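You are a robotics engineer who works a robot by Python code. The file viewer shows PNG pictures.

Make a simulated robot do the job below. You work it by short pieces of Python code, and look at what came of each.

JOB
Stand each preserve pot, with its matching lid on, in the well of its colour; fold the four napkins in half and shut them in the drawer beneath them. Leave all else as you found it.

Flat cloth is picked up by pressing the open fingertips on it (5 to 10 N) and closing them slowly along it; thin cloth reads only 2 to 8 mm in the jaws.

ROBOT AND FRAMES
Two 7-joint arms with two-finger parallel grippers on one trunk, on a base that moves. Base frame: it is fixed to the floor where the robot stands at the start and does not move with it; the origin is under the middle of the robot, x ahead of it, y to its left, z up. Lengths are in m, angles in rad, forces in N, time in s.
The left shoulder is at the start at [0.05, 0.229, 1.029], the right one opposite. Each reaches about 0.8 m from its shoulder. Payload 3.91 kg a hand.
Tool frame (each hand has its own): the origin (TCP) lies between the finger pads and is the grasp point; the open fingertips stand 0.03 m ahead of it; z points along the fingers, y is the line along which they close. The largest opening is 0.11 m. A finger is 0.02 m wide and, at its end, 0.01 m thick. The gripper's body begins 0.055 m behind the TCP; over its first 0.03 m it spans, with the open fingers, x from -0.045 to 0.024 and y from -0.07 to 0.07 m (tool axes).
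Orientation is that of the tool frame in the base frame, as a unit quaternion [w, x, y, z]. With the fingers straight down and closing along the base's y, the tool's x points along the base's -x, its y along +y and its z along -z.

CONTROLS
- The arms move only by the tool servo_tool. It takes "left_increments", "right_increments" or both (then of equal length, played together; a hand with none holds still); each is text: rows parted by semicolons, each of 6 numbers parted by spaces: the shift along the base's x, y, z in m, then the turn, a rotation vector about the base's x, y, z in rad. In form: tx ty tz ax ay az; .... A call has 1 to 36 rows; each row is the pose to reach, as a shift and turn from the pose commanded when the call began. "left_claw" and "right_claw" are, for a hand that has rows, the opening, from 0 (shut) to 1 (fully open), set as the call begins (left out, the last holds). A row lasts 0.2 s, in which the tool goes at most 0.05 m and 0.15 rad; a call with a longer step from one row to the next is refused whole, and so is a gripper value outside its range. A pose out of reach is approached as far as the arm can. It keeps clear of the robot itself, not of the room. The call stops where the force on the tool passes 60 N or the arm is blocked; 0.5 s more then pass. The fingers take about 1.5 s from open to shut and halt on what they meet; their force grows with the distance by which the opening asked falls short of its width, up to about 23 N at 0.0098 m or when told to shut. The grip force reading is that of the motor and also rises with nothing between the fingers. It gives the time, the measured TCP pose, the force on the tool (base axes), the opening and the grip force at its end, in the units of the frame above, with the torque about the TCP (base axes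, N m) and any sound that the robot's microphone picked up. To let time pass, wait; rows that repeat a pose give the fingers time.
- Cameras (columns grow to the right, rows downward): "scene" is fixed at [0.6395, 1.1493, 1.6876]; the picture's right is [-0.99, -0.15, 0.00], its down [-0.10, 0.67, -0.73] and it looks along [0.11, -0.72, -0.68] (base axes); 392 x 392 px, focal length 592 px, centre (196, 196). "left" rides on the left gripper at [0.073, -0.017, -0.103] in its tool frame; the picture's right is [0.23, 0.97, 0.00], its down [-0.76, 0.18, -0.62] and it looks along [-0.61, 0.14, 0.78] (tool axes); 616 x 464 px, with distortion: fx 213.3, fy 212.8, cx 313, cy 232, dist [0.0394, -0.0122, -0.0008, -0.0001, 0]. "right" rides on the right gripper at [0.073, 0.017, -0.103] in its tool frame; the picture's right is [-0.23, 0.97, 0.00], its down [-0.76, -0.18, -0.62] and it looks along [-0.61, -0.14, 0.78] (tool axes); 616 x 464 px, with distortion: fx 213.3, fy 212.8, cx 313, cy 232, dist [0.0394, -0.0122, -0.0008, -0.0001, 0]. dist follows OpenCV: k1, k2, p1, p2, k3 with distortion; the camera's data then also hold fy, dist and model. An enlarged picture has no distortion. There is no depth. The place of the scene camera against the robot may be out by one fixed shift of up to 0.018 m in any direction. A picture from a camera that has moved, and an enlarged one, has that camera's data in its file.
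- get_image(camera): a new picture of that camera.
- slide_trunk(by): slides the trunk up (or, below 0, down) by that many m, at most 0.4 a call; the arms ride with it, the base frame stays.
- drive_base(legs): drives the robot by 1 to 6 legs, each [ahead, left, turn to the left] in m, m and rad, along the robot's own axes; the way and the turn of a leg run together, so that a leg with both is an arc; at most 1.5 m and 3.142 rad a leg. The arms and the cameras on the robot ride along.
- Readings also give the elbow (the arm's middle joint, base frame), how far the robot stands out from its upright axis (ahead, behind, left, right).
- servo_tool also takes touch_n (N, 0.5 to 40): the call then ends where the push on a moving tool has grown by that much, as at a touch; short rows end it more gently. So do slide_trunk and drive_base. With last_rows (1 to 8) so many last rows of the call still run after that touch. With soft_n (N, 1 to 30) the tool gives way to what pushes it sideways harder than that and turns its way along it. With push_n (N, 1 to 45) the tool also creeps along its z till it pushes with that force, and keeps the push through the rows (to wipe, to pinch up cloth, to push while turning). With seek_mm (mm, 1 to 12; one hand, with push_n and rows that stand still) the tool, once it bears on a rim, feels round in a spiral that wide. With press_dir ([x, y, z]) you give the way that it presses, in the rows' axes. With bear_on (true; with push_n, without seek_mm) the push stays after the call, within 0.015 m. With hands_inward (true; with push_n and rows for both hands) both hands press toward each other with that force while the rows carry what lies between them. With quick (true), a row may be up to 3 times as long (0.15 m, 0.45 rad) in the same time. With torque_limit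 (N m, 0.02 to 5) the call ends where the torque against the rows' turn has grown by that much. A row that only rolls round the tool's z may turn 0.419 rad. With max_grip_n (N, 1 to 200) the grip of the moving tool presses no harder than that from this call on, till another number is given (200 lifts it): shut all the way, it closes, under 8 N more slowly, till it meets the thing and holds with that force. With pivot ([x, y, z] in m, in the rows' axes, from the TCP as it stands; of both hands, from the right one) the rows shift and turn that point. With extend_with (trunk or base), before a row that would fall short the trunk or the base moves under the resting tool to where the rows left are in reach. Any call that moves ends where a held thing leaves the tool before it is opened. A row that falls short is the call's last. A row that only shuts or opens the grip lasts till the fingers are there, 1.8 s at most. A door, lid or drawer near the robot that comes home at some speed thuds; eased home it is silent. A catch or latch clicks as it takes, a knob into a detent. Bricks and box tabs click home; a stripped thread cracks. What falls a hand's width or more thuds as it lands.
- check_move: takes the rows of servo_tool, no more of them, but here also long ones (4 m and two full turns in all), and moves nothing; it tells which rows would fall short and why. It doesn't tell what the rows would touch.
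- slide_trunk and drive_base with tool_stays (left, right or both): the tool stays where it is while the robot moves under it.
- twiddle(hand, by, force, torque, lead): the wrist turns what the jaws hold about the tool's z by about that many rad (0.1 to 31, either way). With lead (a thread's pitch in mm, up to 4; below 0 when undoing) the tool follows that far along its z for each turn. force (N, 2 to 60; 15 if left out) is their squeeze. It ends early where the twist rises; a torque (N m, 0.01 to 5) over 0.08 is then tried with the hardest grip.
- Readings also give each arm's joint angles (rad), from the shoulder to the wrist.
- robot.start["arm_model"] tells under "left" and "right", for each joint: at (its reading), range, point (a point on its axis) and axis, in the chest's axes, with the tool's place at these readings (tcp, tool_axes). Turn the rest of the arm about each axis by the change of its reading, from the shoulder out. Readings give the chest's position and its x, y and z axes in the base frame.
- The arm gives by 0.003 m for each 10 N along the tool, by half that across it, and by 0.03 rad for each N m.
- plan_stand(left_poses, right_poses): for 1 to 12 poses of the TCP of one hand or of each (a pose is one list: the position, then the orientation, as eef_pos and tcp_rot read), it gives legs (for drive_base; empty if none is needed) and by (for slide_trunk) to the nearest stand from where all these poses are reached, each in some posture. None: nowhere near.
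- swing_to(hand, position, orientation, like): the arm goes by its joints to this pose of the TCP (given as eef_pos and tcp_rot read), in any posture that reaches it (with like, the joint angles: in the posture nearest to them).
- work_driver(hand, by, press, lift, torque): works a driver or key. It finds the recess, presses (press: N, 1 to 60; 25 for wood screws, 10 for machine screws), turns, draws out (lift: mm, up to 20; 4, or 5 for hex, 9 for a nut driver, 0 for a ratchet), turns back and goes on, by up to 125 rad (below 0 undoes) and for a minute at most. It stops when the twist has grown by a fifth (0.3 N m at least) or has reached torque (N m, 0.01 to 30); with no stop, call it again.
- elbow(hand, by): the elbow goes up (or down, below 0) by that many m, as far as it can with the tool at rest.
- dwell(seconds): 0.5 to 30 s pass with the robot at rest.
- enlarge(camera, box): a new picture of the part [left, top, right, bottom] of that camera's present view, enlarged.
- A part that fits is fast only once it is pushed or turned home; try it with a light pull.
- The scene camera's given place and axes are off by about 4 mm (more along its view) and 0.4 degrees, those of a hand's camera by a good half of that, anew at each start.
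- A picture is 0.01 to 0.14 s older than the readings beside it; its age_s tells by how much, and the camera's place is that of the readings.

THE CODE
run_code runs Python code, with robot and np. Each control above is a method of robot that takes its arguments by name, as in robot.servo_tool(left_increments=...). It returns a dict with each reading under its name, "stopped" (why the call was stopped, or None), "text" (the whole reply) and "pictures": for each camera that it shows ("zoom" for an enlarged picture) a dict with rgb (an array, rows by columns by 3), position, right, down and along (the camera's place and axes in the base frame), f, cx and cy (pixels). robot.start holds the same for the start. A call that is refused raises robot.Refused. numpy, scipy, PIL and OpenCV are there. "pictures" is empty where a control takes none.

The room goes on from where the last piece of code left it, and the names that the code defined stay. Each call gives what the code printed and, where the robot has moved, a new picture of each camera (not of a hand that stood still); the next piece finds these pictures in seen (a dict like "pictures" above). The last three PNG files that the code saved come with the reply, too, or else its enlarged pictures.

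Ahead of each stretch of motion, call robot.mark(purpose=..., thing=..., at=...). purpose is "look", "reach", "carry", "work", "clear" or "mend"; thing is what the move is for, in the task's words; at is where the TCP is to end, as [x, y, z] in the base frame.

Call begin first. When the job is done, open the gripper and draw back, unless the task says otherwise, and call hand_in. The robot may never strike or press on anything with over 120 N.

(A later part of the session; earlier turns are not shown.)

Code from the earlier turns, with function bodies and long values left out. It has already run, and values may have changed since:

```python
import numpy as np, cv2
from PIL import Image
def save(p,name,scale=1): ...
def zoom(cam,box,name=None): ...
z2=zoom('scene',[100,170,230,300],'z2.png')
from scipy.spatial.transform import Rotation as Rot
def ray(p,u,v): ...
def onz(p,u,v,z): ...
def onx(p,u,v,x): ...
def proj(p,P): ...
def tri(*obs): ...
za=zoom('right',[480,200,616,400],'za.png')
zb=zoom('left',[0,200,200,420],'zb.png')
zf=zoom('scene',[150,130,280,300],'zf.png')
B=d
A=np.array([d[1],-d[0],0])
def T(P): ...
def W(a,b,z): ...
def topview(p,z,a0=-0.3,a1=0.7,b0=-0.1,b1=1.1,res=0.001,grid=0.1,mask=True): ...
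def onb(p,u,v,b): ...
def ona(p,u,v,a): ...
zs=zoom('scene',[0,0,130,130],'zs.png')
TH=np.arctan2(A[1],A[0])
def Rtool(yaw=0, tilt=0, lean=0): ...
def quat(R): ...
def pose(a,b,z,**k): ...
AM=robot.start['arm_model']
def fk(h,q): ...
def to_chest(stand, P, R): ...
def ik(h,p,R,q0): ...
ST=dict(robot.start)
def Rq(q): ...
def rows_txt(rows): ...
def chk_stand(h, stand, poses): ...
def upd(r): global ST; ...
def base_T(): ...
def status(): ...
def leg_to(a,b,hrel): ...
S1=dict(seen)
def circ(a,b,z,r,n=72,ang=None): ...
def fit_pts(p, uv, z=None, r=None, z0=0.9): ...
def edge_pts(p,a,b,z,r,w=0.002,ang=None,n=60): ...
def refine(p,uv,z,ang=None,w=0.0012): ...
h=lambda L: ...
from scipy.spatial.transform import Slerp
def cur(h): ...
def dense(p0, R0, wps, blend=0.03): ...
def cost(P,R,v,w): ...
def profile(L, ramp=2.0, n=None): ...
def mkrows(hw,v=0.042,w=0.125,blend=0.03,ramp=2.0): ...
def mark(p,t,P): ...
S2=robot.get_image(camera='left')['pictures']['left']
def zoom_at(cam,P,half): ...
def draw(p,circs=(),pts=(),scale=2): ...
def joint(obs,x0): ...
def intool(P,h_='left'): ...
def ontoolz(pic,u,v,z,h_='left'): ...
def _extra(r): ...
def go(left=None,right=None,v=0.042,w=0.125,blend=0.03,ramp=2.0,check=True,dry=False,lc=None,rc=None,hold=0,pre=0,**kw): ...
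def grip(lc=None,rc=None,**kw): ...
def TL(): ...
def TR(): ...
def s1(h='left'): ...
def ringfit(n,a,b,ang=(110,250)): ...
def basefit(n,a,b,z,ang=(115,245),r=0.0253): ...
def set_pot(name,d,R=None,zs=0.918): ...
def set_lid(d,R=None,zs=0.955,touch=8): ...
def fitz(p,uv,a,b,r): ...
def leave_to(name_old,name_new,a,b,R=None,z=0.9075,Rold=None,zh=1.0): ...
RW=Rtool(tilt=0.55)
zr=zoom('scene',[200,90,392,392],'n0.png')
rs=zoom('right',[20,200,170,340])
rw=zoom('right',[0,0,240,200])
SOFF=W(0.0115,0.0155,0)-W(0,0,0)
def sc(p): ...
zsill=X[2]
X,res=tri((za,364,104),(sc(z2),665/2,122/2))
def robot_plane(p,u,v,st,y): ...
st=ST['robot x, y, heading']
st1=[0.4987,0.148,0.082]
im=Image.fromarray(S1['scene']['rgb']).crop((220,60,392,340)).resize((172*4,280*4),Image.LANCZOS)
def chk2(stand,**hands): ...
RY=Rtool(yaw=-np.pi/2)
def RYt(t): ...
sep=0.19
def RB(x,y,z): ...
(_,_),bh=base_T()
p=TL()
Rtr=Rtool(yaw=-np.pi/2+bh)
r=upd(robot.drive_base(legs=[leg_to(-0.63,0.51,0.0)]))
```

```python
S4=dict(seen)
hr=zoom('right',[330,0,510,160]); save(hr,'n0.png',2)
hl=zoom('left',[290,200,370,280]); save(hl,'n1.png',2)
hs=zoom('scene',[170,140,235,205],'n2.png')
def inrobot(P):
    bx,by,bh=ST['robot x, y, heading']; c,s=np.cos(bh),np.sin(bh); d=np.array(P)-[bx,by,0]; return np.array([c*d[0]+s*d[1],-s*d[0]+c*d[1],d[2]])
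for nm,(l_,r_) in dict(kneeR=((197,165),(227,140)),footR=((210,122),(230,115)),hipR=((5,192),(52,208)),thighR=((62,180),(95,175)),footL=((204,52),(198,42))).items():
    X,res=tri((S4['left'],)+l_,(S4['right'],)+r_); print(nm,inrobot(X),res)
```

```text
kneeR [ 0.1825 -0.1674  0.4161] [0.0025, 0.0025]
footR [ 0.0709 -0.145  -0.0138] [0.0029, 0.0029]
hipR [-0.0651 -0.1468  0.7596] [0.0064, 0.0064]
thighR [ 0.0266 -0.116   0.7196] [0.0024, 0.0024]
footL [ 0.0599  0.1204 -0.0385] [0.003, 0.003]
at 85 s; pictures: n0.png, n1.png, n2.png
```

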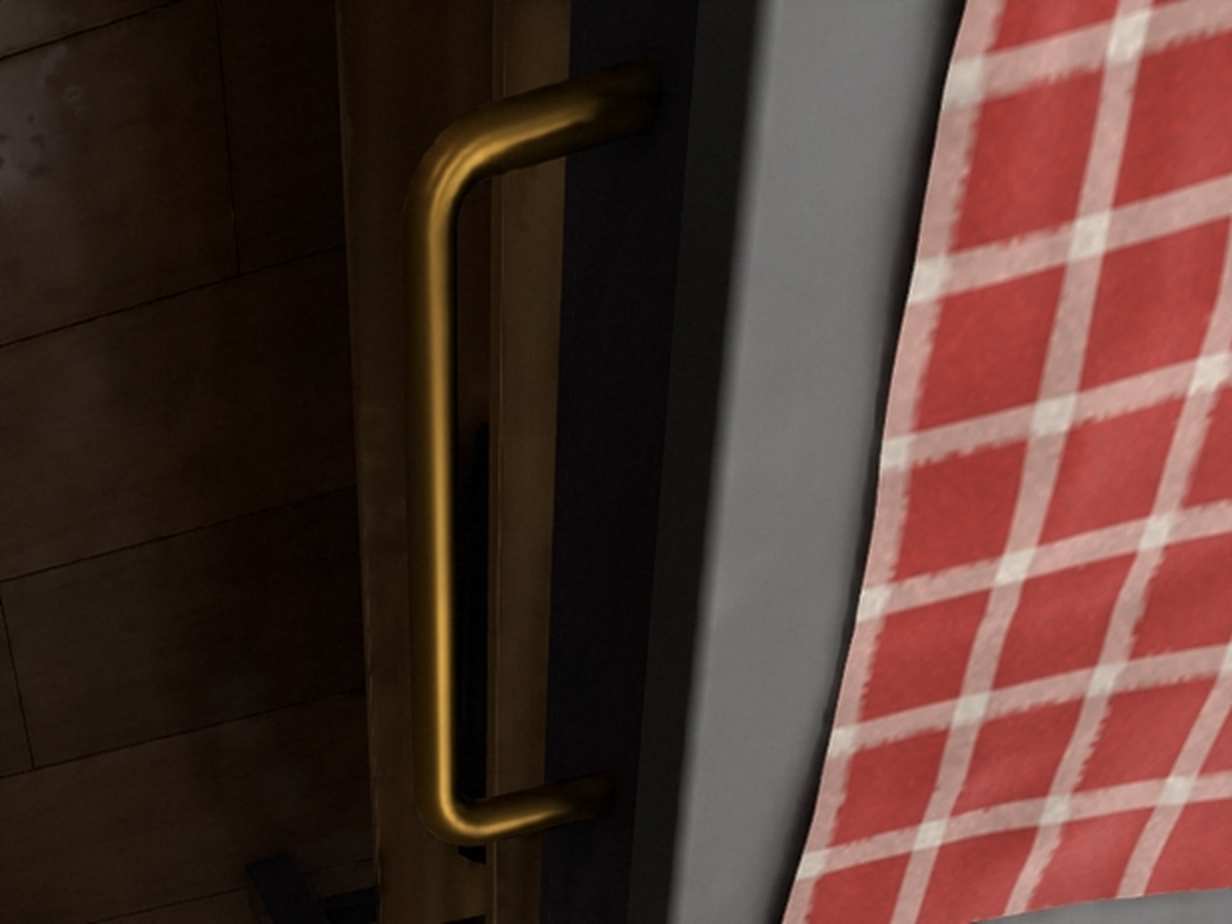

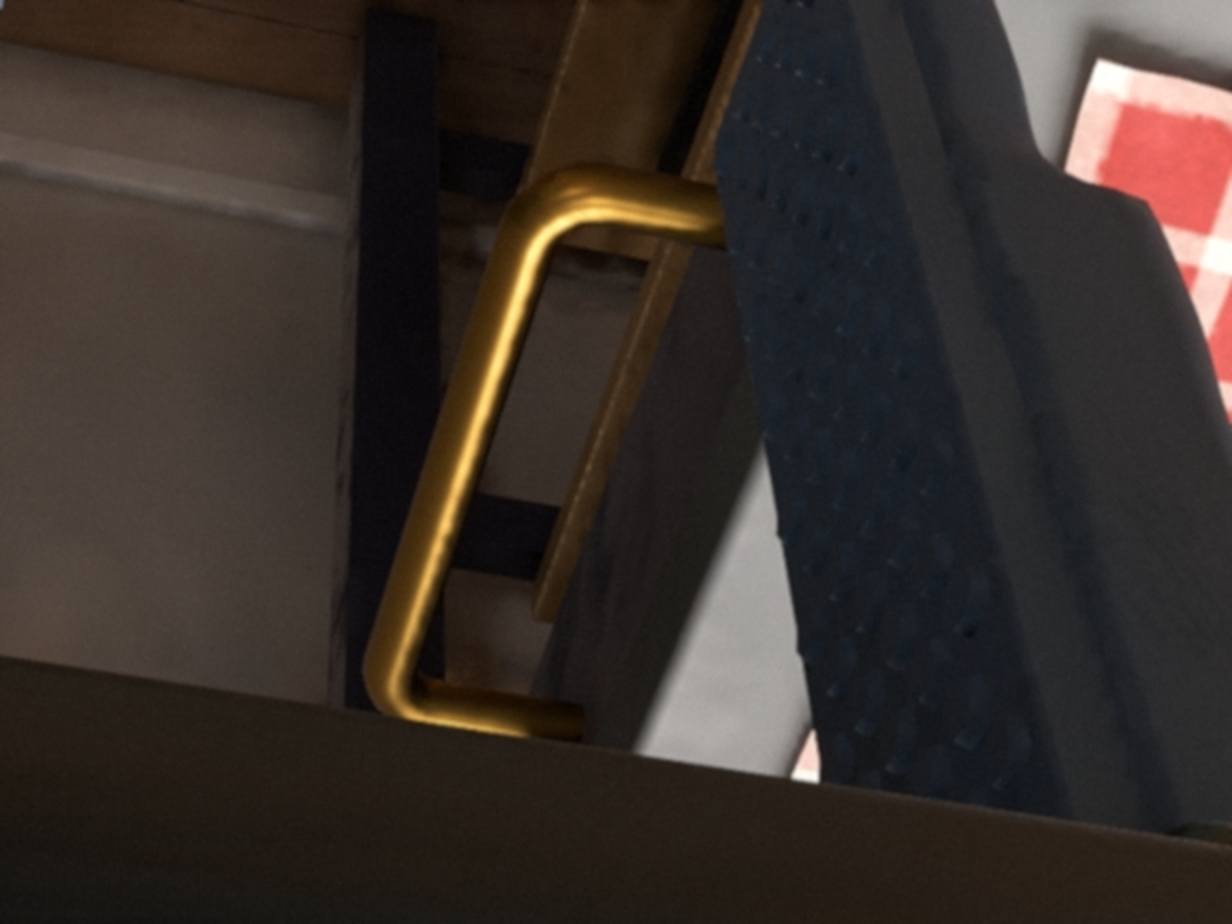

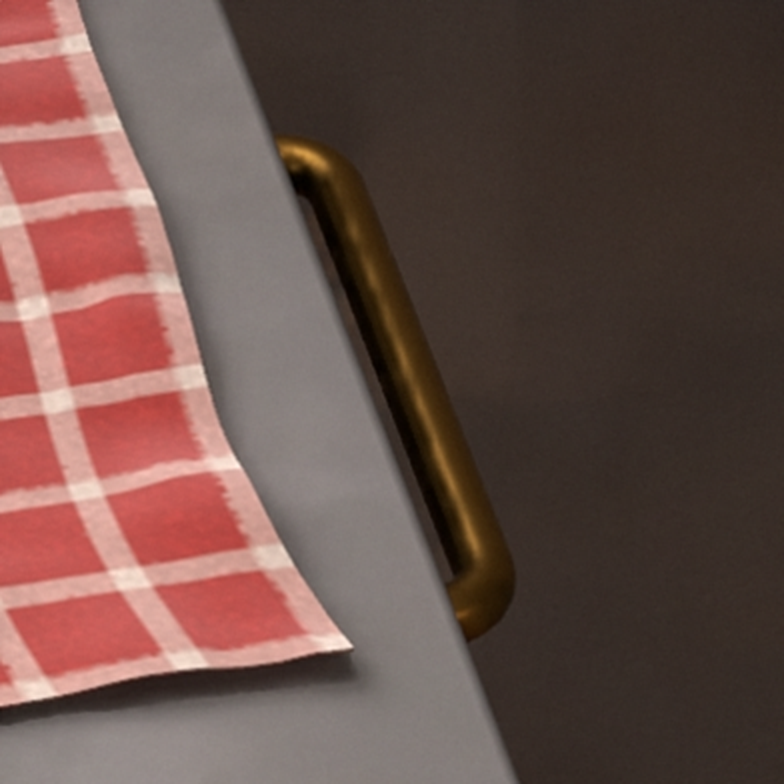

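```python
XL,res=tri((hr,445/2,165/2),(hl,540/2,212/2),(sc(hs),487/2,585/2)); print(T(XL),res)
XR,res=tri((hr,445/2,818/2),(hl,392/2,700/2),(sc(hs),333/2,168/2)); print(T(XR),res)
zb_=(XL[2]+XR[2])/2
print('roots',T(onz(hr,655/2,92/2,zb_)),T(onz(hr,608/2,793/2,zb_)),'bar edges',T(onz(hr,408/2,450/2,zb_)),T(onz(hr,456/2,450/2,zb_)))
print('front edges',ona(hr,558/2,450/2,0.0),ona(hr,665/2,450/2,0.0),'top',T(onz(hr,722/2,450/2,0.865)))
```

```text
[-0.0396  0.476   0.7926] [0.0029, 0.0022, 0.0034]
[-0.0402  0.3452  0.7918] [0.003, 0.0033, 0.0021]
roots [-0.0007  0.4797  0.7922] [-0.0011  0.344   0.7922] bar edges [-0.0502  0.4314  0.7922] [-0.0396  0.429   0.7922]
front edges [-0.      0.4167  0.7423] [0.     0.4207 0.8084] top [-0.0131  0.4272  0.865 ]
at 85 s; pictures: none, as the robot has not moved
```

```python
def jac(h_,q):
    m=AM[h_]; R=np.eye(3); t=np.zeros(3); ps=[]; axs=[]
    for i in range(7):
        p=np.array(m['point'][i]); ax=np.array(m['axis'][i]); ax=ax/np.linalg.norm(ax)
        ps.append(R@p+t); axs.append(R@ax)
        Ri=Rot.from_rotvec(ax*(q[i]-m['at'][i])).as_matrix(); t=R@(p-Ri@p)+t; R=R@Ri
    tcp=R@np.array(m['tcp'])+t
    return tcp,R@np.array(m['tool_axes']).T,np.array([np.r_[np.cross(a_,tcp-p_),a_] for a_,p_ in zip(axs,ps)]).T,ps
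def sim(h_,wps,stand=None,q0=None,show=True):
    (ba,bb),bh=base_T(); stand=stand or (ba,bb,bh,ST['chest position'][2])
    q=np.array(ST[h_+'_joint angles'] if q0 is None else q0,float); c=W(stand[0],stand[1],stand[3]); Rz=Rot.from_euler('z',TH+stand[2])
    for P,R in wps:
        p1,R1=to_chest(stand,P,R); p0,R0,_,_=jac(h_,q); R0=Rot.from_matrix(R0); sl=Slerp([0,1],Rot.concatenate([R0,R1])); mb=9
        for s in np.linspace(0,1,25)[1:]:
            for k in range(2):
                p,Rm,J,ps=jac(h_,q); e=np.r_[p0+s*(p1-p0)-p,(sl(s)*Rot.from_matrix(Rm).inv()).as_rotvec()]
                q=q+J.T@np.linalg.solve(J@J.T+1e-5*np.eye(6),e)
            el=T(c+Rz.apply(ps[3])); mb=min(mb,el[1])
        if show: print(T(P),'elbow',el,'min b %.3f'%mb,np.round(q,2))
    return q
RH=RYt(0.9); zt=np.array([np.sin(0.9),0,-np.cos(0.9)])
bar=np.array([-0.045,0.41,0.790]); g=bar-0.015*zt; pre=g-0.05*zt
sim('right',[(W(*pre),RH),(W(*g),RH),(W(g[0]-0.15,g[1],g[2]),RH),(W(g[0]-0.30,g[1],g[2]),RH)])
go(right=[(W(*pre),RH),(W(*g),RH),(W(g[0]-0.30,g[1],g[2]),RH)],dry=True)
mark('reach','drawer',W(*g))
go(right=[(W(pre[0]-0.035,pre[1],pre[2]+0.04),RH),(W(*pre),RH)]); s1('right'); print(ST['right_joint angles'])
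n=zoom('right',[210,0,430,250]); 
save(draw(n,pts=list(proj(n,np.array([W(bar[0],b,bar[2]) for b in np.linspace(0.345,0.476,14)])))),'n0.png')
```

```text
[-0.0959  0.41    0.8304] elbow [-0.3053  0.1537  1.0938] min b 0.132 [ 1.43  0.48 -2.04  1.79 -2.84  1.16  0.31]
[-0.0567  0.41    0.7993] elbow [-0.3008  0.1734  1.0766] min b 0.155 [ 1.37  0.41 -2.05  1.57 -2.85  1.02  0.29]
[-0.2067  0.41    0.7993] elbow [-0.3182  0.1459  1.0563] min b 0.146 [ 1.3   0.5  -2.12  2.06 -3.04  1.45  0.47]
[-0.3567  0.41    0.7993] elbow [-0.3351  0.1737  0.9916] min b 0.146 [ 1.07  0.4  -2.27  2.35 -3.26  1.93  0.6 ]
18 right hand would fall short: row 17, 18 (row 17: joint 3, 5 at its end (1 is at the shoulder); short by 0.02 m and 0.0 rad; no clear posture reaches the last pose from here; it does with the base 0.0 m ahead and 0.1 to the left; it does with the tool turned by [-0.105, 0.244, 0.0] rad about the base axes; with extend_with the robot looks for a place from which the rows are in reach)
87.8 right [-0.0962  0.4097  0.8306] w 0.035 g 0.0 F [0.2, -0.6, -1.0] M [0.12, -0.13, 0.11] elb [-0.3043  0.155   1.0961]
[1.435, 0.471, -2.053, 1.791, -2.84, 1.157, 0.319]
at 88 s; pictures: scene, right, n0.png
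```

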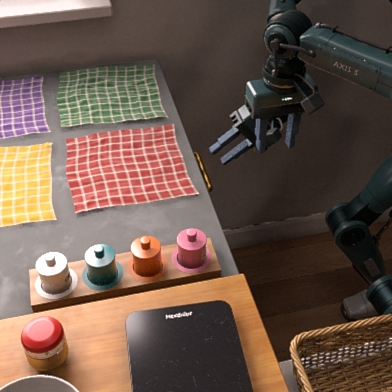

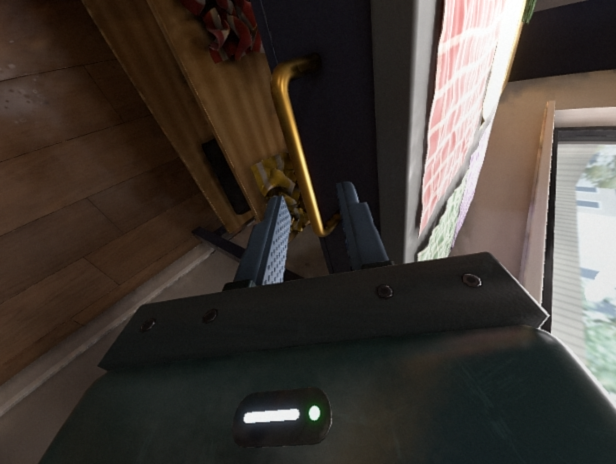

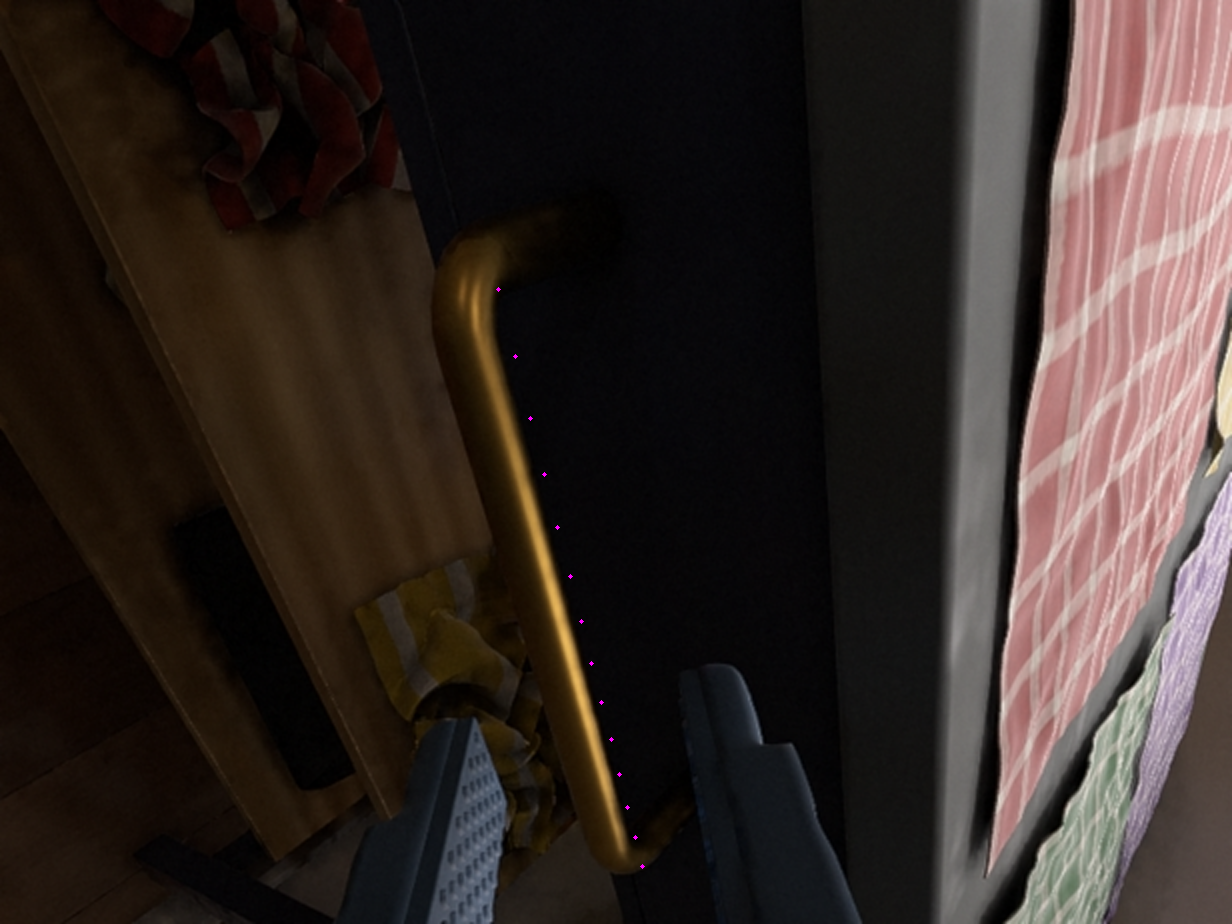

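```python
def plane(p,uv0,uv1):
    o,d0=ray(p,*uv0); _,d1=ray(p,*uv1); nn=np.cross(d0,d1); nn/=np.linalg.norm(nn); return nn,nn@o
n1_,c1=plane(n,(470/2,350/2),(597/2,820/2)); n2_,c2=plane(hr,(432/2,230/2),(437/2,780/2))
X=np.linalg.solve(np.array([n1_,n2_,B]),[c1,c2,B@W(0,0.41,0)]); bar=T(X); print(bar)
print('root',T(onz(n,612/2,218/2,bar[2])))
for t0,t1,d in ((0.9,0.9,0.26),(0.75,0.75,0.30),(0.65,0.65,0.30),(0.65,0.65,0.33),(0.55,0.55,0.33)):
    z0=np.array([np.sin(t0),0,-np.cos(t0)]); g=bar-0.015*z0
    print(t0,d,end=' '); go(right=[(W(*(g-0.035*z0)),RYt(t0)),(W(*g),RYt(t0)),(W(g[0]-d,g[1],g[2]),RYt(t0))],dry=True)
    sim('right',[(W(*g),RYt(t0)),(W(g[0]-d,g[1],g[2]),RYt(t0))])
```

```text
[-0.0394  0.41    0.7725]
root [0.0126 0.4802 0.7725]
0.9 0.26 10 right hand would fall short: row 7, 8, 9, 10 (row 7: joint 3, 5 at its end (1 is at the shoulder); short by 0.029 m and 0.017 rad; another posture of the arm reaches the last pose; with extend_with the robot looks for a place from which the rows are in reach)
[-0.0511  0.41    0.7818] elbow [-0.3008  0.182   1.0679] min b 0.156 [ 1.34  0.38 -2.06  1.49 -2.87  0.98  0.32]
[-0.3111  0.41    0.7818] elbow [-0.3325  0.1604  1.0091] min b 0.150 [ 1.12  0.44 -2.23  2.23 -3.22  1.74  0.58]
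0.75 0.3 11 every row is in reach
[-0.0496  0.41    0.7834] elbow [-0.2965  0.1843  1.0828] min b 0.156 [ 1.39  0.37 -2.05  1.46 -2.61  0.91  0.15]
[-0.3496  0.41    0.7834] elbow [-0.3286  0.1654  1.0121] min b 0.146 [ 1.14  0.43 -2.24  2.32 -3.08  1.76  0.61]
0.65 0.3 12 every row is in reach
[-0.0484  0.41    0.7844] elbow [-0.2937  0.1879  1.0909] min b 0.156 [ 1.42  0.36 -2.04  1.42 -2.43  0.88  0.02]
[-0.3484  0.41    0.7844] elbow [-0.3223  0.1613  1.0294] min b 0.145 [ 1.2   0.44 -2.21  2.34 -2.94  1.67  0.61]
0.65 0.33 13 every row is in reach
[-0.0484  0.41    0.7844] elbow [-0.2937  0.1879  1.0909] min b 0.156 [ 1.42  0.36 -2.04  1.42 -2.43  0.88  0.02]
[-0.3784  0.41    0.7844] elbow [-0.326   0.1719  1.0119] min b 0.145 [ 1.14  0.4  -2.25  2.38 -2.98  1.77  0.66]
0.55 0.33 14 every row is in reach
[-0.0472  0.41    0.7852] elbow [-0.2913  0.1927  1.0963] min b 0.156 [ 1.44  0.34 -2.03  1.36 -2.23  0.87 -0.14]
[-0.3772  0.41    0.7852] elbow [-0.3194  0.1671  1.0303] min b 0.144 [ 1.21  0.42 -2.22  2.39 -2.84  1.67  0.65]
at 88 s; pictures: scene
```

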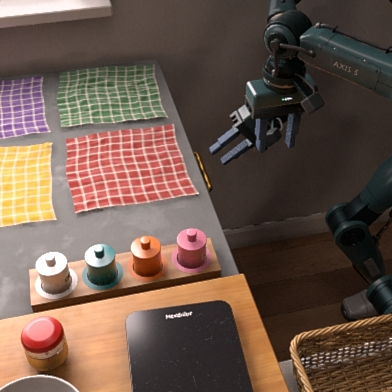

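```python
for z in (0.772,0.78,0.788):
    p1=T(onz(n,478/2,264/2,z)); p2=T(onz(n,619/2,856/2,z)); q1=T(onz(hr,445/2,165/2,z)); q2=T(onz(hr,445/2,818/2,z))
    print(z,p1,p2,p1[1]-p2[1],'|',q1,q2,q1[1]-q2[1])
print('red corner',T(onz(n,990/2,875/2,0.869)),ona(n,990/2,875/2,0.012),'table top edge',ona(n,955/2,400/2,-0.011),'lower',ona(n,822/2,400/2,-0.011))
```

```text
0.772 [-0.0302  0.4796  0.772 ] [-0.0351  0.3348  0.772 ] 0.1448531757842189 | [-0.0359  0.4785  0.772 ] [-0.0376  0.34    0.772 ] 0.13849284986313937
0.78 [-0.0381  0.4798  0.78  ] [-0.0427  0.3434  0.78  ] 0.13638841752071457 | [-0.0381  0.4784  0.78  ] [-0.0397  0.3429  0.78  ] 0.1355105004717394
0.788 [-0.046  0.48   0.788] [-0.0504  0.3521  0.788 ] 0.12792365925721016 | [-0.0403  0.4783  0.788 ] [-0.0419  0.3458  0.788 ] 0.13252815108033927
red corner [-0.0159  0.3458  0.869 ] [0.012  0.3203 0.8616] table top edge [-0.011   0.4442  0.855 ] lower [-0.011   0.4461  0.8311]
at 88 s; pictures: none, as the robot has not moved
```

```python
bar=np.array([-0.042,0.41,0.7815]); TH_=0.68; RH=RYt(TH_); zt=np.array([np.sin(TH_),0,-np.cos(TH_)]); g=bar-0.014*zt
mark('reach','drawer',W(*g))
go(right=[(W(*(g-0.035*zt)),RH),(W(*g),RH)],v=0.025,blend=0.02); s1('right')
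grip(rc=0.0); s1('right')
G0=TR().copy()
if 0.006<ST['right_gripper_width']<0.016:
    mark('work','drawer',W(g[0]-0.24,g[1],g[2]))
    go(right=[(W(G0[0]-0.24,G0[1],G0[2]),RH)],v=0.024,ramp=3,soft_n=10); status()
```

```text
89.4 right [-0.0516  0.4105  0.792 ] w 0.035 g 0.0 F [0.3, -0.1, -0.7] M [0.05, -0.08, 0.05] elb [-0.294   0.1829  1.0929]
90.2 right [-0.0529  0.4098  0.7913] w 0.0119 g 23.5 F [-1.9, -1.1, -0.5] M [0.01, -0.03, 0.09] elb [-0.2944  0.1818  1.093 ]
t 93.4 stopped None base (array([-0.637 ,  0.5073]), np.float64(0.0044477735474828806)) chest z 1.1425 out [0.59, 0.3, 0.43, 0.43]
  left tcp [-0.1052  0.6507  1.0595] elbow [-0.3133  0.8676  1.2201] w 0.0442 g 0.1 F [-0.1, -0.1, 0.0] q [1.859, 0.496, -1.676, 1.37, 1.817, -1.648, -0.702]
  right tcp [-0.2855  0.4107  0.7929] elbow [-0.3195  0.1468  1.0509] w 0.0119 g 22.7 F [9.2, 5.5, -0.7] q [1.278, 0.497, -2.142, 2.248, -2.89, 1.541, 0.499]
at 93 s; pictures: scene, right
```

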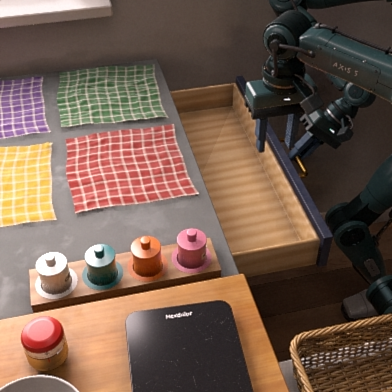

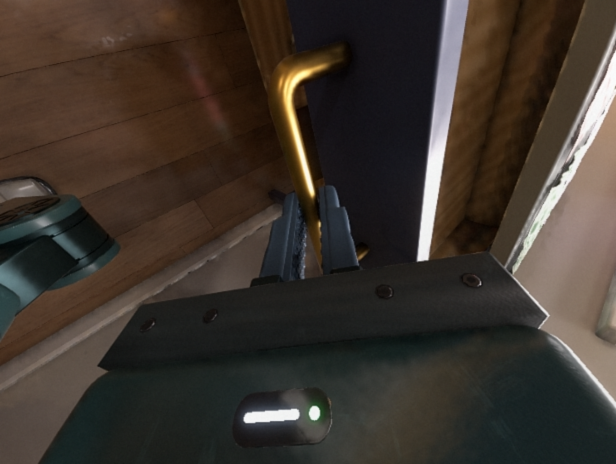

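```python
DL=robot.get_image(camera='left')['pictures']['left']; save(DL,'n0.png',2)
ds=zoom('scene',[150,70,360,280],'n1.png')
```

```text
at 93 s; pictures: n0.png, n1.png
```

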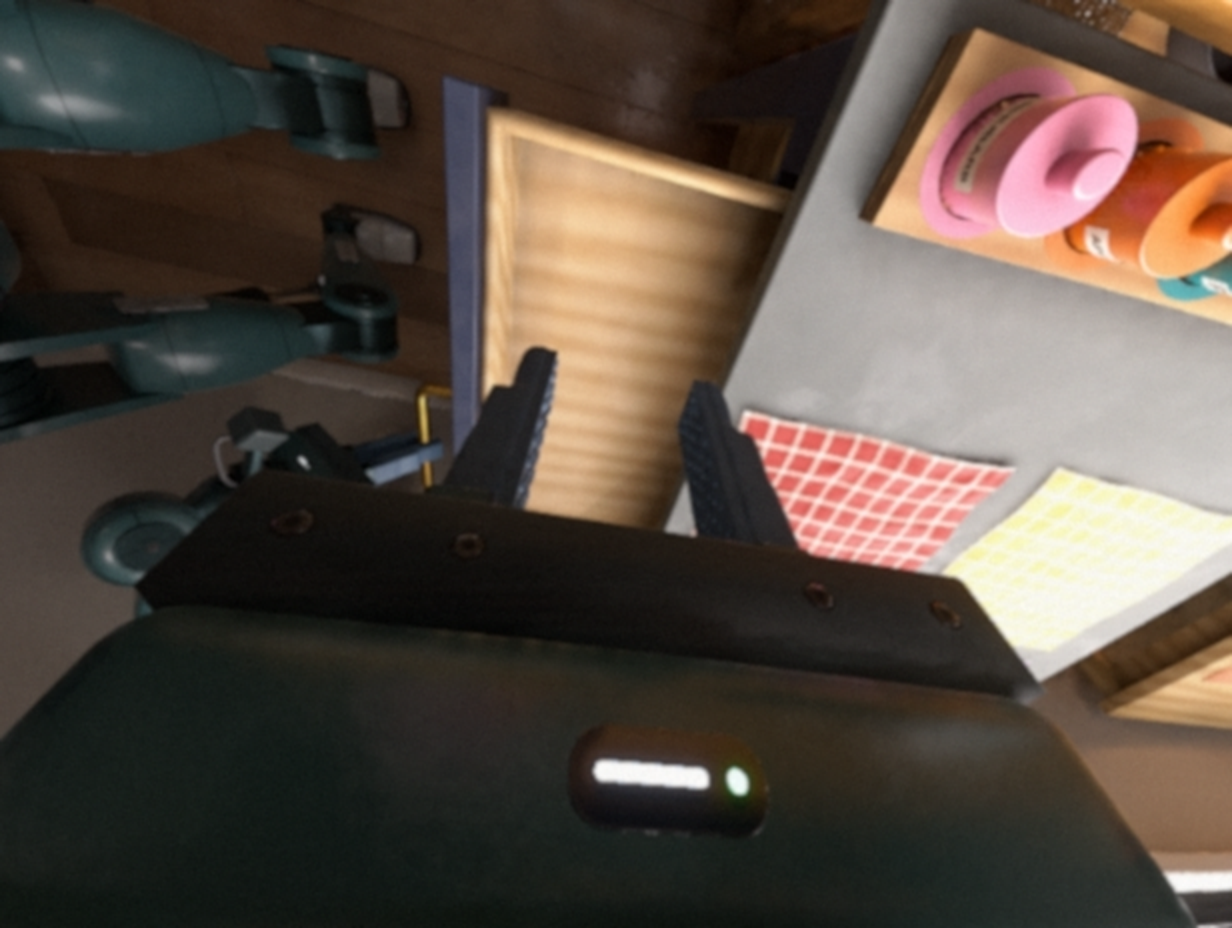

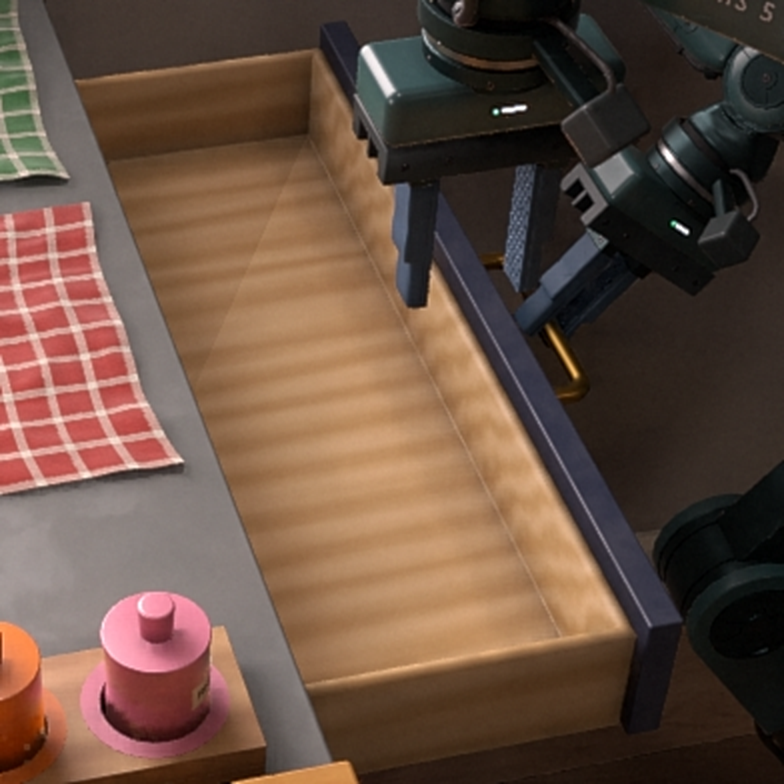

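```python
dsc=sc(ds)
for nm,l_,s_ in (('front outer top',(445,77),(683,622)),('front inner top',(487,88),(650,627)),('box inner top',(497,122),(618,632))):
    X,res=tri((DL,l_[0]/2,l_[1]/2),(dsc,s_[0]/2,s_[1]/2)); print(nm,T(X),res)
for z in(0.805,0.815): 
    top=T(onz(dsc,313/2,55/2,z)); print(z,'right inner top corner',top,'floor',onb(dsc,309/2,133/2,top[1]),'left',T(onz(dsc,618/2,632/2,z)))
print('left floor corner',[T(onz(DL,517/2,140/2,z)) for z in(0.735,0.745,0.755)])
print('front floor line',[T(onz(dsc,557/2,636/2,z)) for z in(0.735,0.745,0.755)])
print('table edge (left cam)',T(onz(DL,880/2,20/2,0.865)),T(onz(DL,725/2,385/2,0.865)))
print('red',T(onz(DL,744/2,409/2,0.869)),T(onz(DL,1015/2,467/2,0.869)))
```

```text
front outer top [-0.2227  0.7155  0.8357] [0.001, 0.001]
front inner top [-0.201   0.7169  0.8384] [0.0008, 0.0008]
box inner top [-0.1961  0.701   0.8196] [0.0026, 0.0026]
0.805 right inner top corner [-0.2037  0.0931  0.805 ] floor [-0.2036  0.0931  0.7364] left [-0.2006  0.6883  0.805 ]
0.815 right inner top corner [-0.1988  0.1082  0.815 ] floor [-0.1987  0.1082  0.7472] left [-0.1957  0.6967  0.815 ]
left floor corner [array([-0.202 ,  0.6885,  0.735 ]), array([-0.2001,  0.6894,  0.745 ]), array([-0.1982,  0.6903,  0.755 ])]
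front floor line [array([-0.1989,  0.6241,  0.735 ]), array([-0.1943,  0.6325,  0.745 ]), array([-0.1898,  0.6409,  0.755 ])]
table edge (left cam) [-0.0115  0.7838  0.865 ] [-0.0109  0.5849  0.865 ]
red [0.0102 0.57   0.869 ] [0.2607 0.5665 0.869 ]
at 93 s; pictures: none, as the robot has not moved
```

```python
p=TR(); Rn=cur('right')[1]; print((Rn*RH.inv()).as_rotvec())
mark('work','drawer',W(p[0]-0.052,p[1],p[2]))
go(right=[(W(p[0]-0.052,p[1],p[2]),Rn)],v=0.012,ramp=1,touch_n=22); s1('right'); print(ST['right_joint angles'])
```

```text
[ 0.0016 -0.017  -0.0006]
95.9 right [-0.3377  0.4106  0.7935] w 0.0119 g 22.8 F [9.2, 4.1, 0.3] M [0.12, -0.31, 0.24] elb [-0.2953  0.1956  1.0681]
[1.365, 0.321, -2.349, 2.351, -2.868, 1.662, 0.784]
at 96 s; pictures: scene, right
```

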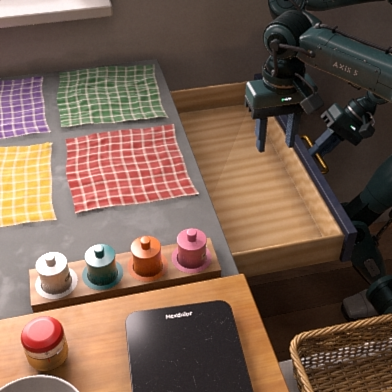

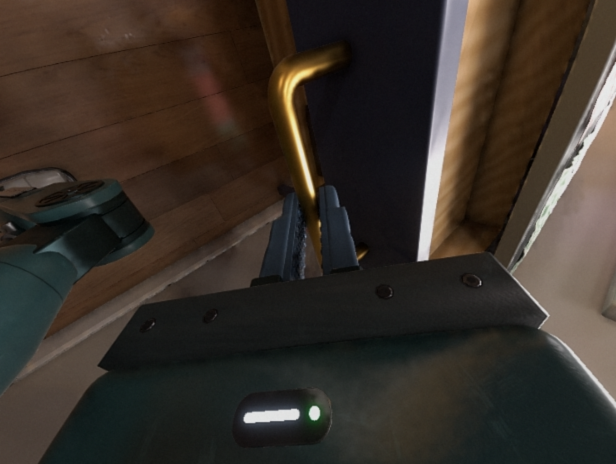

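```python
mark('clear','drawer',W(-0.36,0.41,0.83))
grip(rc=0.33); s1('right')
p=TR(); Rn=cur('right')[1]; q_=p-0.03*zt
wr=[(W(*q_),Rn),(W(q_[0]+0.02,0.40,0.915),RYt(0.45)),(W(-0.065,0.352,0.98),RY)]
wl_=[(W(-0.065,0.542,0.98),RY)]
sim('right',wr); sim('left',wl_)
go(left=wl_,right=wr,dry=True);
```

```text
97.0 right [-0.3383  0.4109  0.7931] w 0.0367 g 0.0 F [0.2, -0.5, -1.0] M [0.11, -0.11, 0.08] elb [-0.2952  0.1952  1.0669]
[-0.3572  0.4109  0.8164] elbow [-0.2943  0.2005  1.0696] min b 0.196 [ 1.37  0.31 -2.31  2.44 -2.83  1.76  0.8 ]
[-0.3372  0.4     0.915 ] elbow [-0.314   0.1308  1.168 ] min b 0.131 [ 1.69  0.56 -1.96  2.56 -2.19  1.52  0.51]
[-0.065  0.352  0.98 ] elbow [-0.3004  0.1649  1.1874] min b 0.094 [ 1.74  0.44 -1.78  1.19 -1.38  1.5  -0.83]
[-0.065  0.542  0.98 ] elbow [-0.2799  0.7521  1.1787] min b 0.752 [ 1.7   0.11 -1.72  0.97  1.75 -1.53 -0.73]
12 right hand would fall short: row 2, 3, 4, 5 (row 2: the arm would meet the robot's body; short by 0.007 m and 0.0 rad; another posture of the arm reaches the last pose; with extend_with the robot looks for a place from which the rows are in reach)
at 97 s; pictures: scene, right
```

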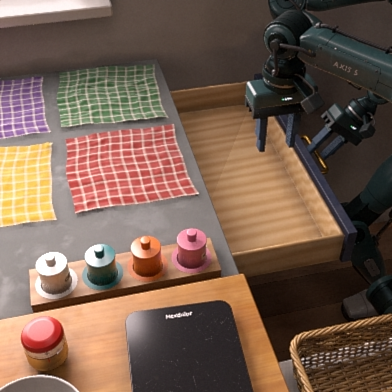

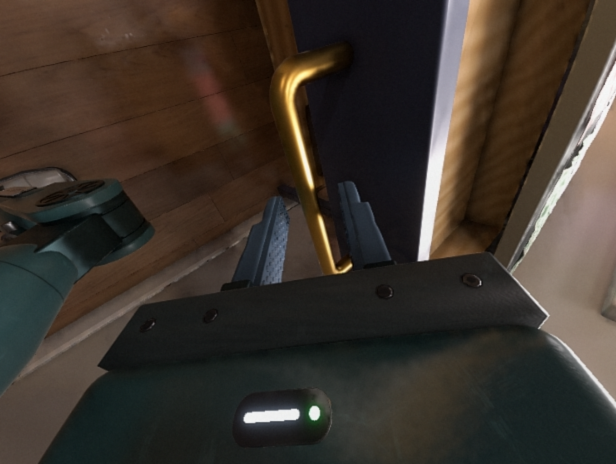

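```python
wr=[(W(-0.345,0.41,0.815),RYt(0.45)),(W(-0.325,0.415,0.90),RYt(0.2)),(W(-0.18,0.41,0.96),RY),(W(-0.065,0.352,0.98),RY)]
wl_=[(W(-0.09,0.64,1.03),RY),(W(-0.065,0.542,0.98),RY)]
sim('right',wr)
go(left=wl_,right=wr,dry=True,blend=0.02);
```

```text
[-0.345  0.41   0.815] elbow [-0.2989  0.1659  1.1054] min b 0.166 [ 1.48  0.43 -2.21  2.4  -2.54  1.45  0.64]
[-0.325  0.415  0.9  ] elbow [-0.3139  0.1333  1.1794] min b 0.133 [ 1.73  0.55 -1.96  2.37 -1.89  1.32  0.3 ]
[-0.18  0.41  0.96] elbow [-0.3115  0.1436  1.1965] min b 0.124 [ 1.78  0.52 -1.82  1.73 -1.41  1.4  -0.39]
[-0.065  0.352  0.98 ] elbow [-0.3004  0.1659  1.1898] min b 0.143 [ 1.75  0.44 -1.8   1.19 -1.36  1.49 -0.84]
13 every row is in reach
at 97 s; pictures: scene
```

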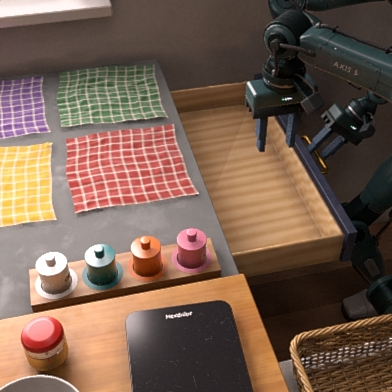

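```python
mark('reach','red napkin',W(0.137,0.44,0.896))
go(left=wl_,right=wr,blend=0.02,lc=0.40,rc=0.40); status()
for a in (0.16,0.2,0.24,0.28):
    r=robot.plan_stand(left_poses=[pose(a,0.535,0.9,yaw=-np.pi/2)],right_poses=[pose(a,0.345,0.9,yaw=-np.pi/2)])
    if r['legs']:
        l=r['legs']; print(a,T(RB(l[0][0],l[0][1],0))[:2],sum(x[2] for x in l),r['by'])
    else: print(a,r['legs'])
```

```text
t 100.0 stopped None base (array([-0.637 ,  0.5073]), np.float64(0.0044477735474828806)) chest z 1.1445 out [0.63, 0.3, 0.32, 0.42]
  left tcp [-0.0649  0.5417  0.9806] elbow [-0.276   0.7559  1.176 ] w 0.0442 g 0.0 F [-0.2, 0.0, 0.2] q [1.681, 0.122, -1.691, 0.99, 1.719, -1.541, -0.712]
  right tcp [-0.0698  0.3514  0.9792] elbow [-0.3005  0.162   1.187 ] w 0.0439 g 0.1 F [0.1, -0.3, -0.2] q [1.733, 0.454, -1.775, 1.22, -1.374, 1.504, -0.824]
0.16 None
0.2 None
0.24 None
0.28 None
at 100 s; pictures: scene, right, left
```

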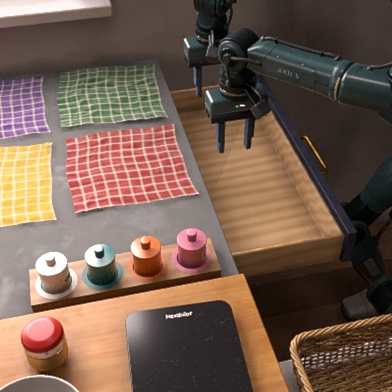

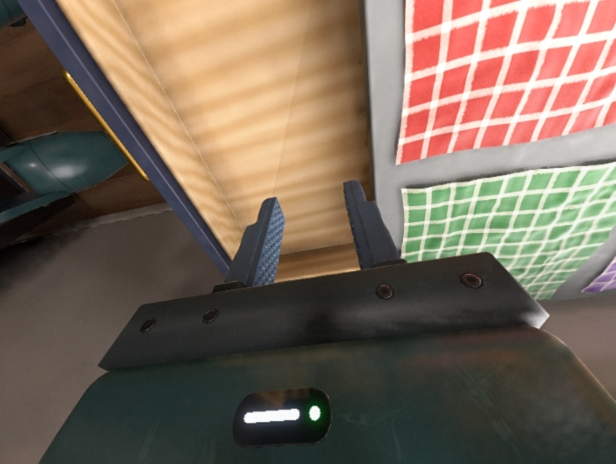

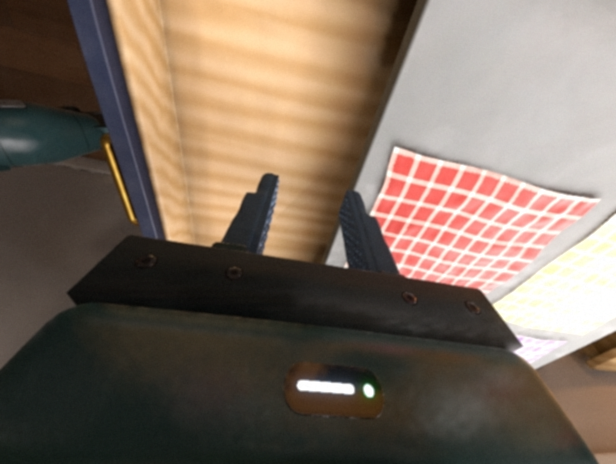

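```python
for a in (-0.02,0.02,0.06,0.09,0.11,0.135):
  for both in (True,False):
    kw=dict(left_poses=[pose(a,0.535,0.9,yaw=-np.pi/2)])
    if both: kw['right_poses']=[pose(a,0.345,0.9,yaw=-np.pi/2)]
    r=robot.plan_stand(**kw)
    if r['legs']:
        l=r['legs']; print(a,both,T(RB(l[0][0],l[0][1],0))[:2],sum(x[2] for x in l),r['by'])
    else: print(a,both,r['legs'],r['by'])
save(S4['left']['rgb'][0:260,0:260],'n0.png',4); save(S4['right']['rgb'][0:260,0:260],'n1.png',4)
```

```text
-0.02 True [-0.487  0.508] 0.0 0.0
-0.02 False [-0.487  0.508] 0.0 0.0
0.02 True [-0.4867  0.433 ] 0.0 0.0
0.02 False [-0.4867  0.433 ] 0.0 0.0
0.06 True [-0.4867  0.433 ] 0.0 0.0
0.06 False [-0.487  0.508] -0.262 0.0
0.09 True [-0.4867  0.433 ] 0.0 0.0
0.09 False [-0.4867  0.433 ] -0.262 0.0
0.11 True [-0.4867  0.433 ] 0.0 0.0
0.11 False [-0.4863  0.358 ] -0.262 0.0
0.135 True None None
0.135 False [-0.487  0.508] -0.524 0.0
at 100 s; pictures: scene, n0.png, n1.png
```

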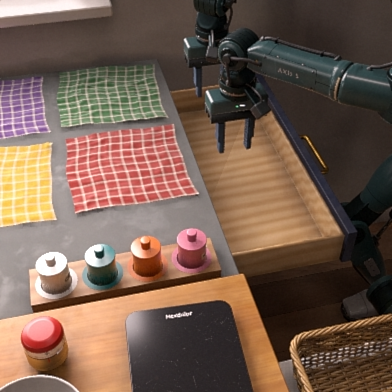

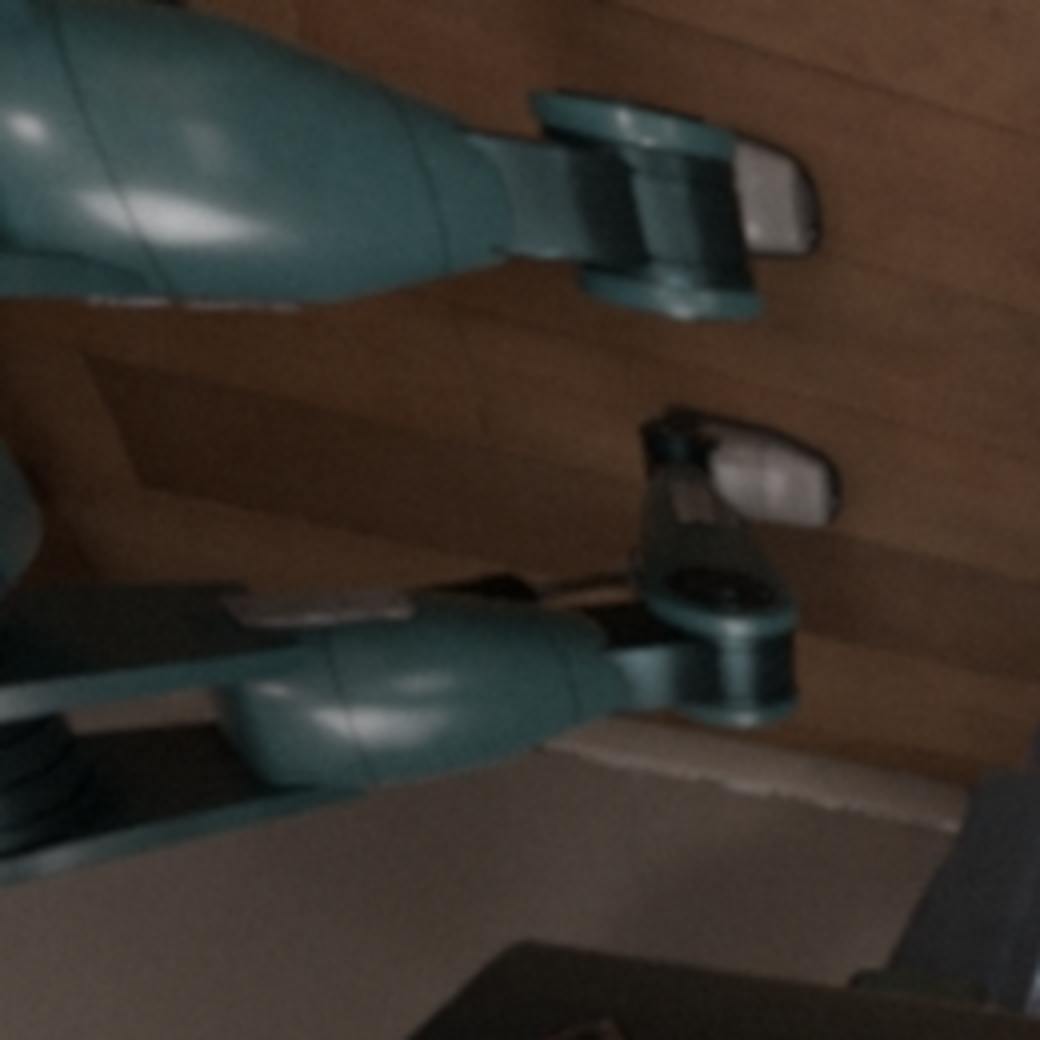

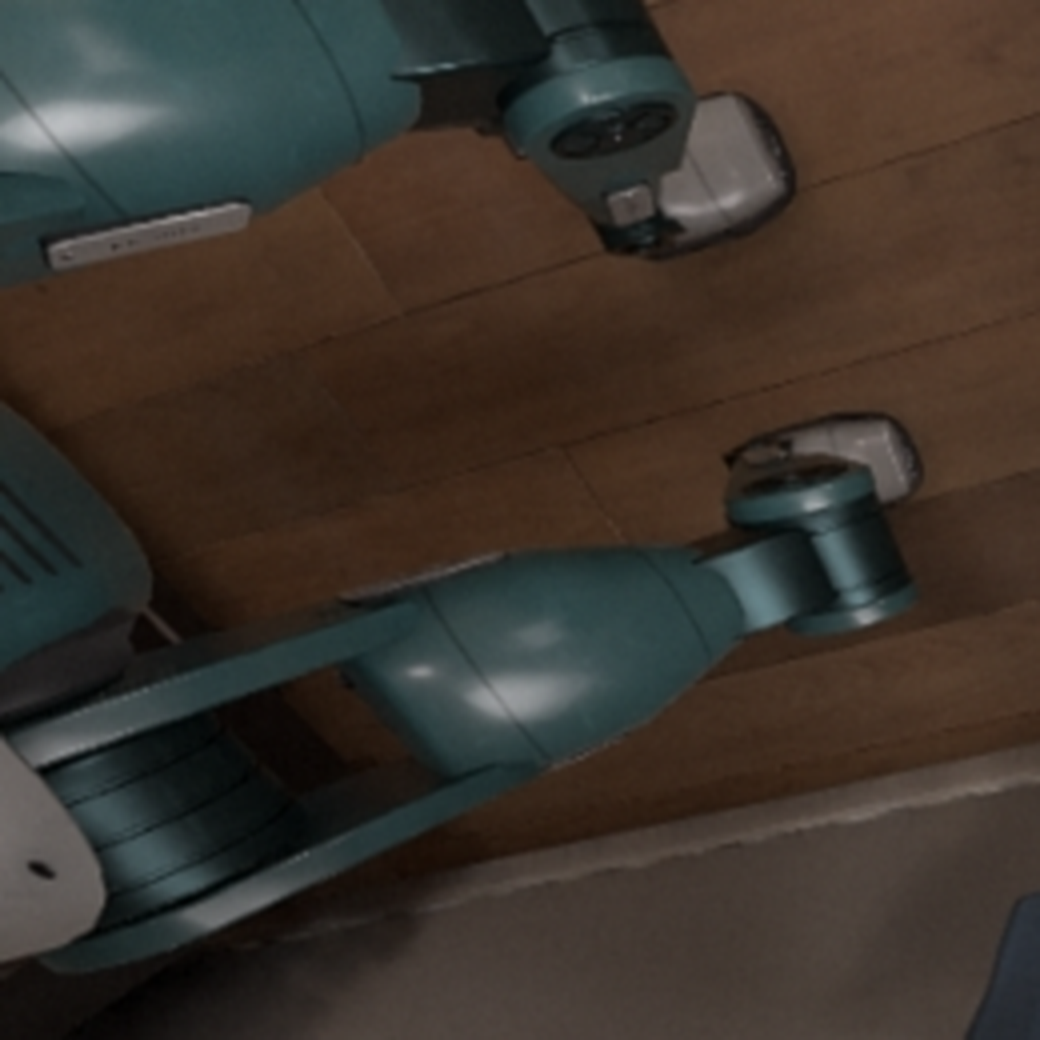

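```python
mark('reach','red napkin',W(0.137,0.44,0.896))
r=upd(robot.drive_base(legs=[leg_to(-0.448,0.50,0.0)])); _extra(r); status()
PL=robot.get_image(camera='left')['pictures']['left']; PR=robot.get_image(camera='right')['pictures']['right']
a_=topview(PL,0.869,a0=-0.03,a1=0.32,b0=0.27,b1=0.62,res=0.0006,grid=0.05); b_=topview(PR,0.869,a0=-0.03,a1=0.32,b0=0.27,b1=0.62,res=0.0006,grid=0.05)
save(np.hstack([a_,b_]),'t.png')
```

```text
t 101.8 stopped None base (array([-0.4529,  0.5007]), np.float64(-0.005552226452517128)) chest z 1.1447 out [0.63, 0.3, 0.31, 0.42]
  left tcp [0.1201 0.5288 0.98  ] elbow [-0.0904  0.7447  1.1762] w 0.0442 g 0.2 F [0.0, -0.2, 0.1] q [1.679, 0.12, -1.691, 0.988, 1.717, -1.541, -0.714]
  right tcp [0.1131 0.3384 0.979 ] elbow [-0.1194  0.1501  1.187 ] w 0.0439 g 0.0 F [0.9, -0.7, -0.1] q [1.735, 0.454, -1.775, 1.22, -1.374, 1.506, -0.822]
at 102 s; pictures: scene, right, left, t.png
```

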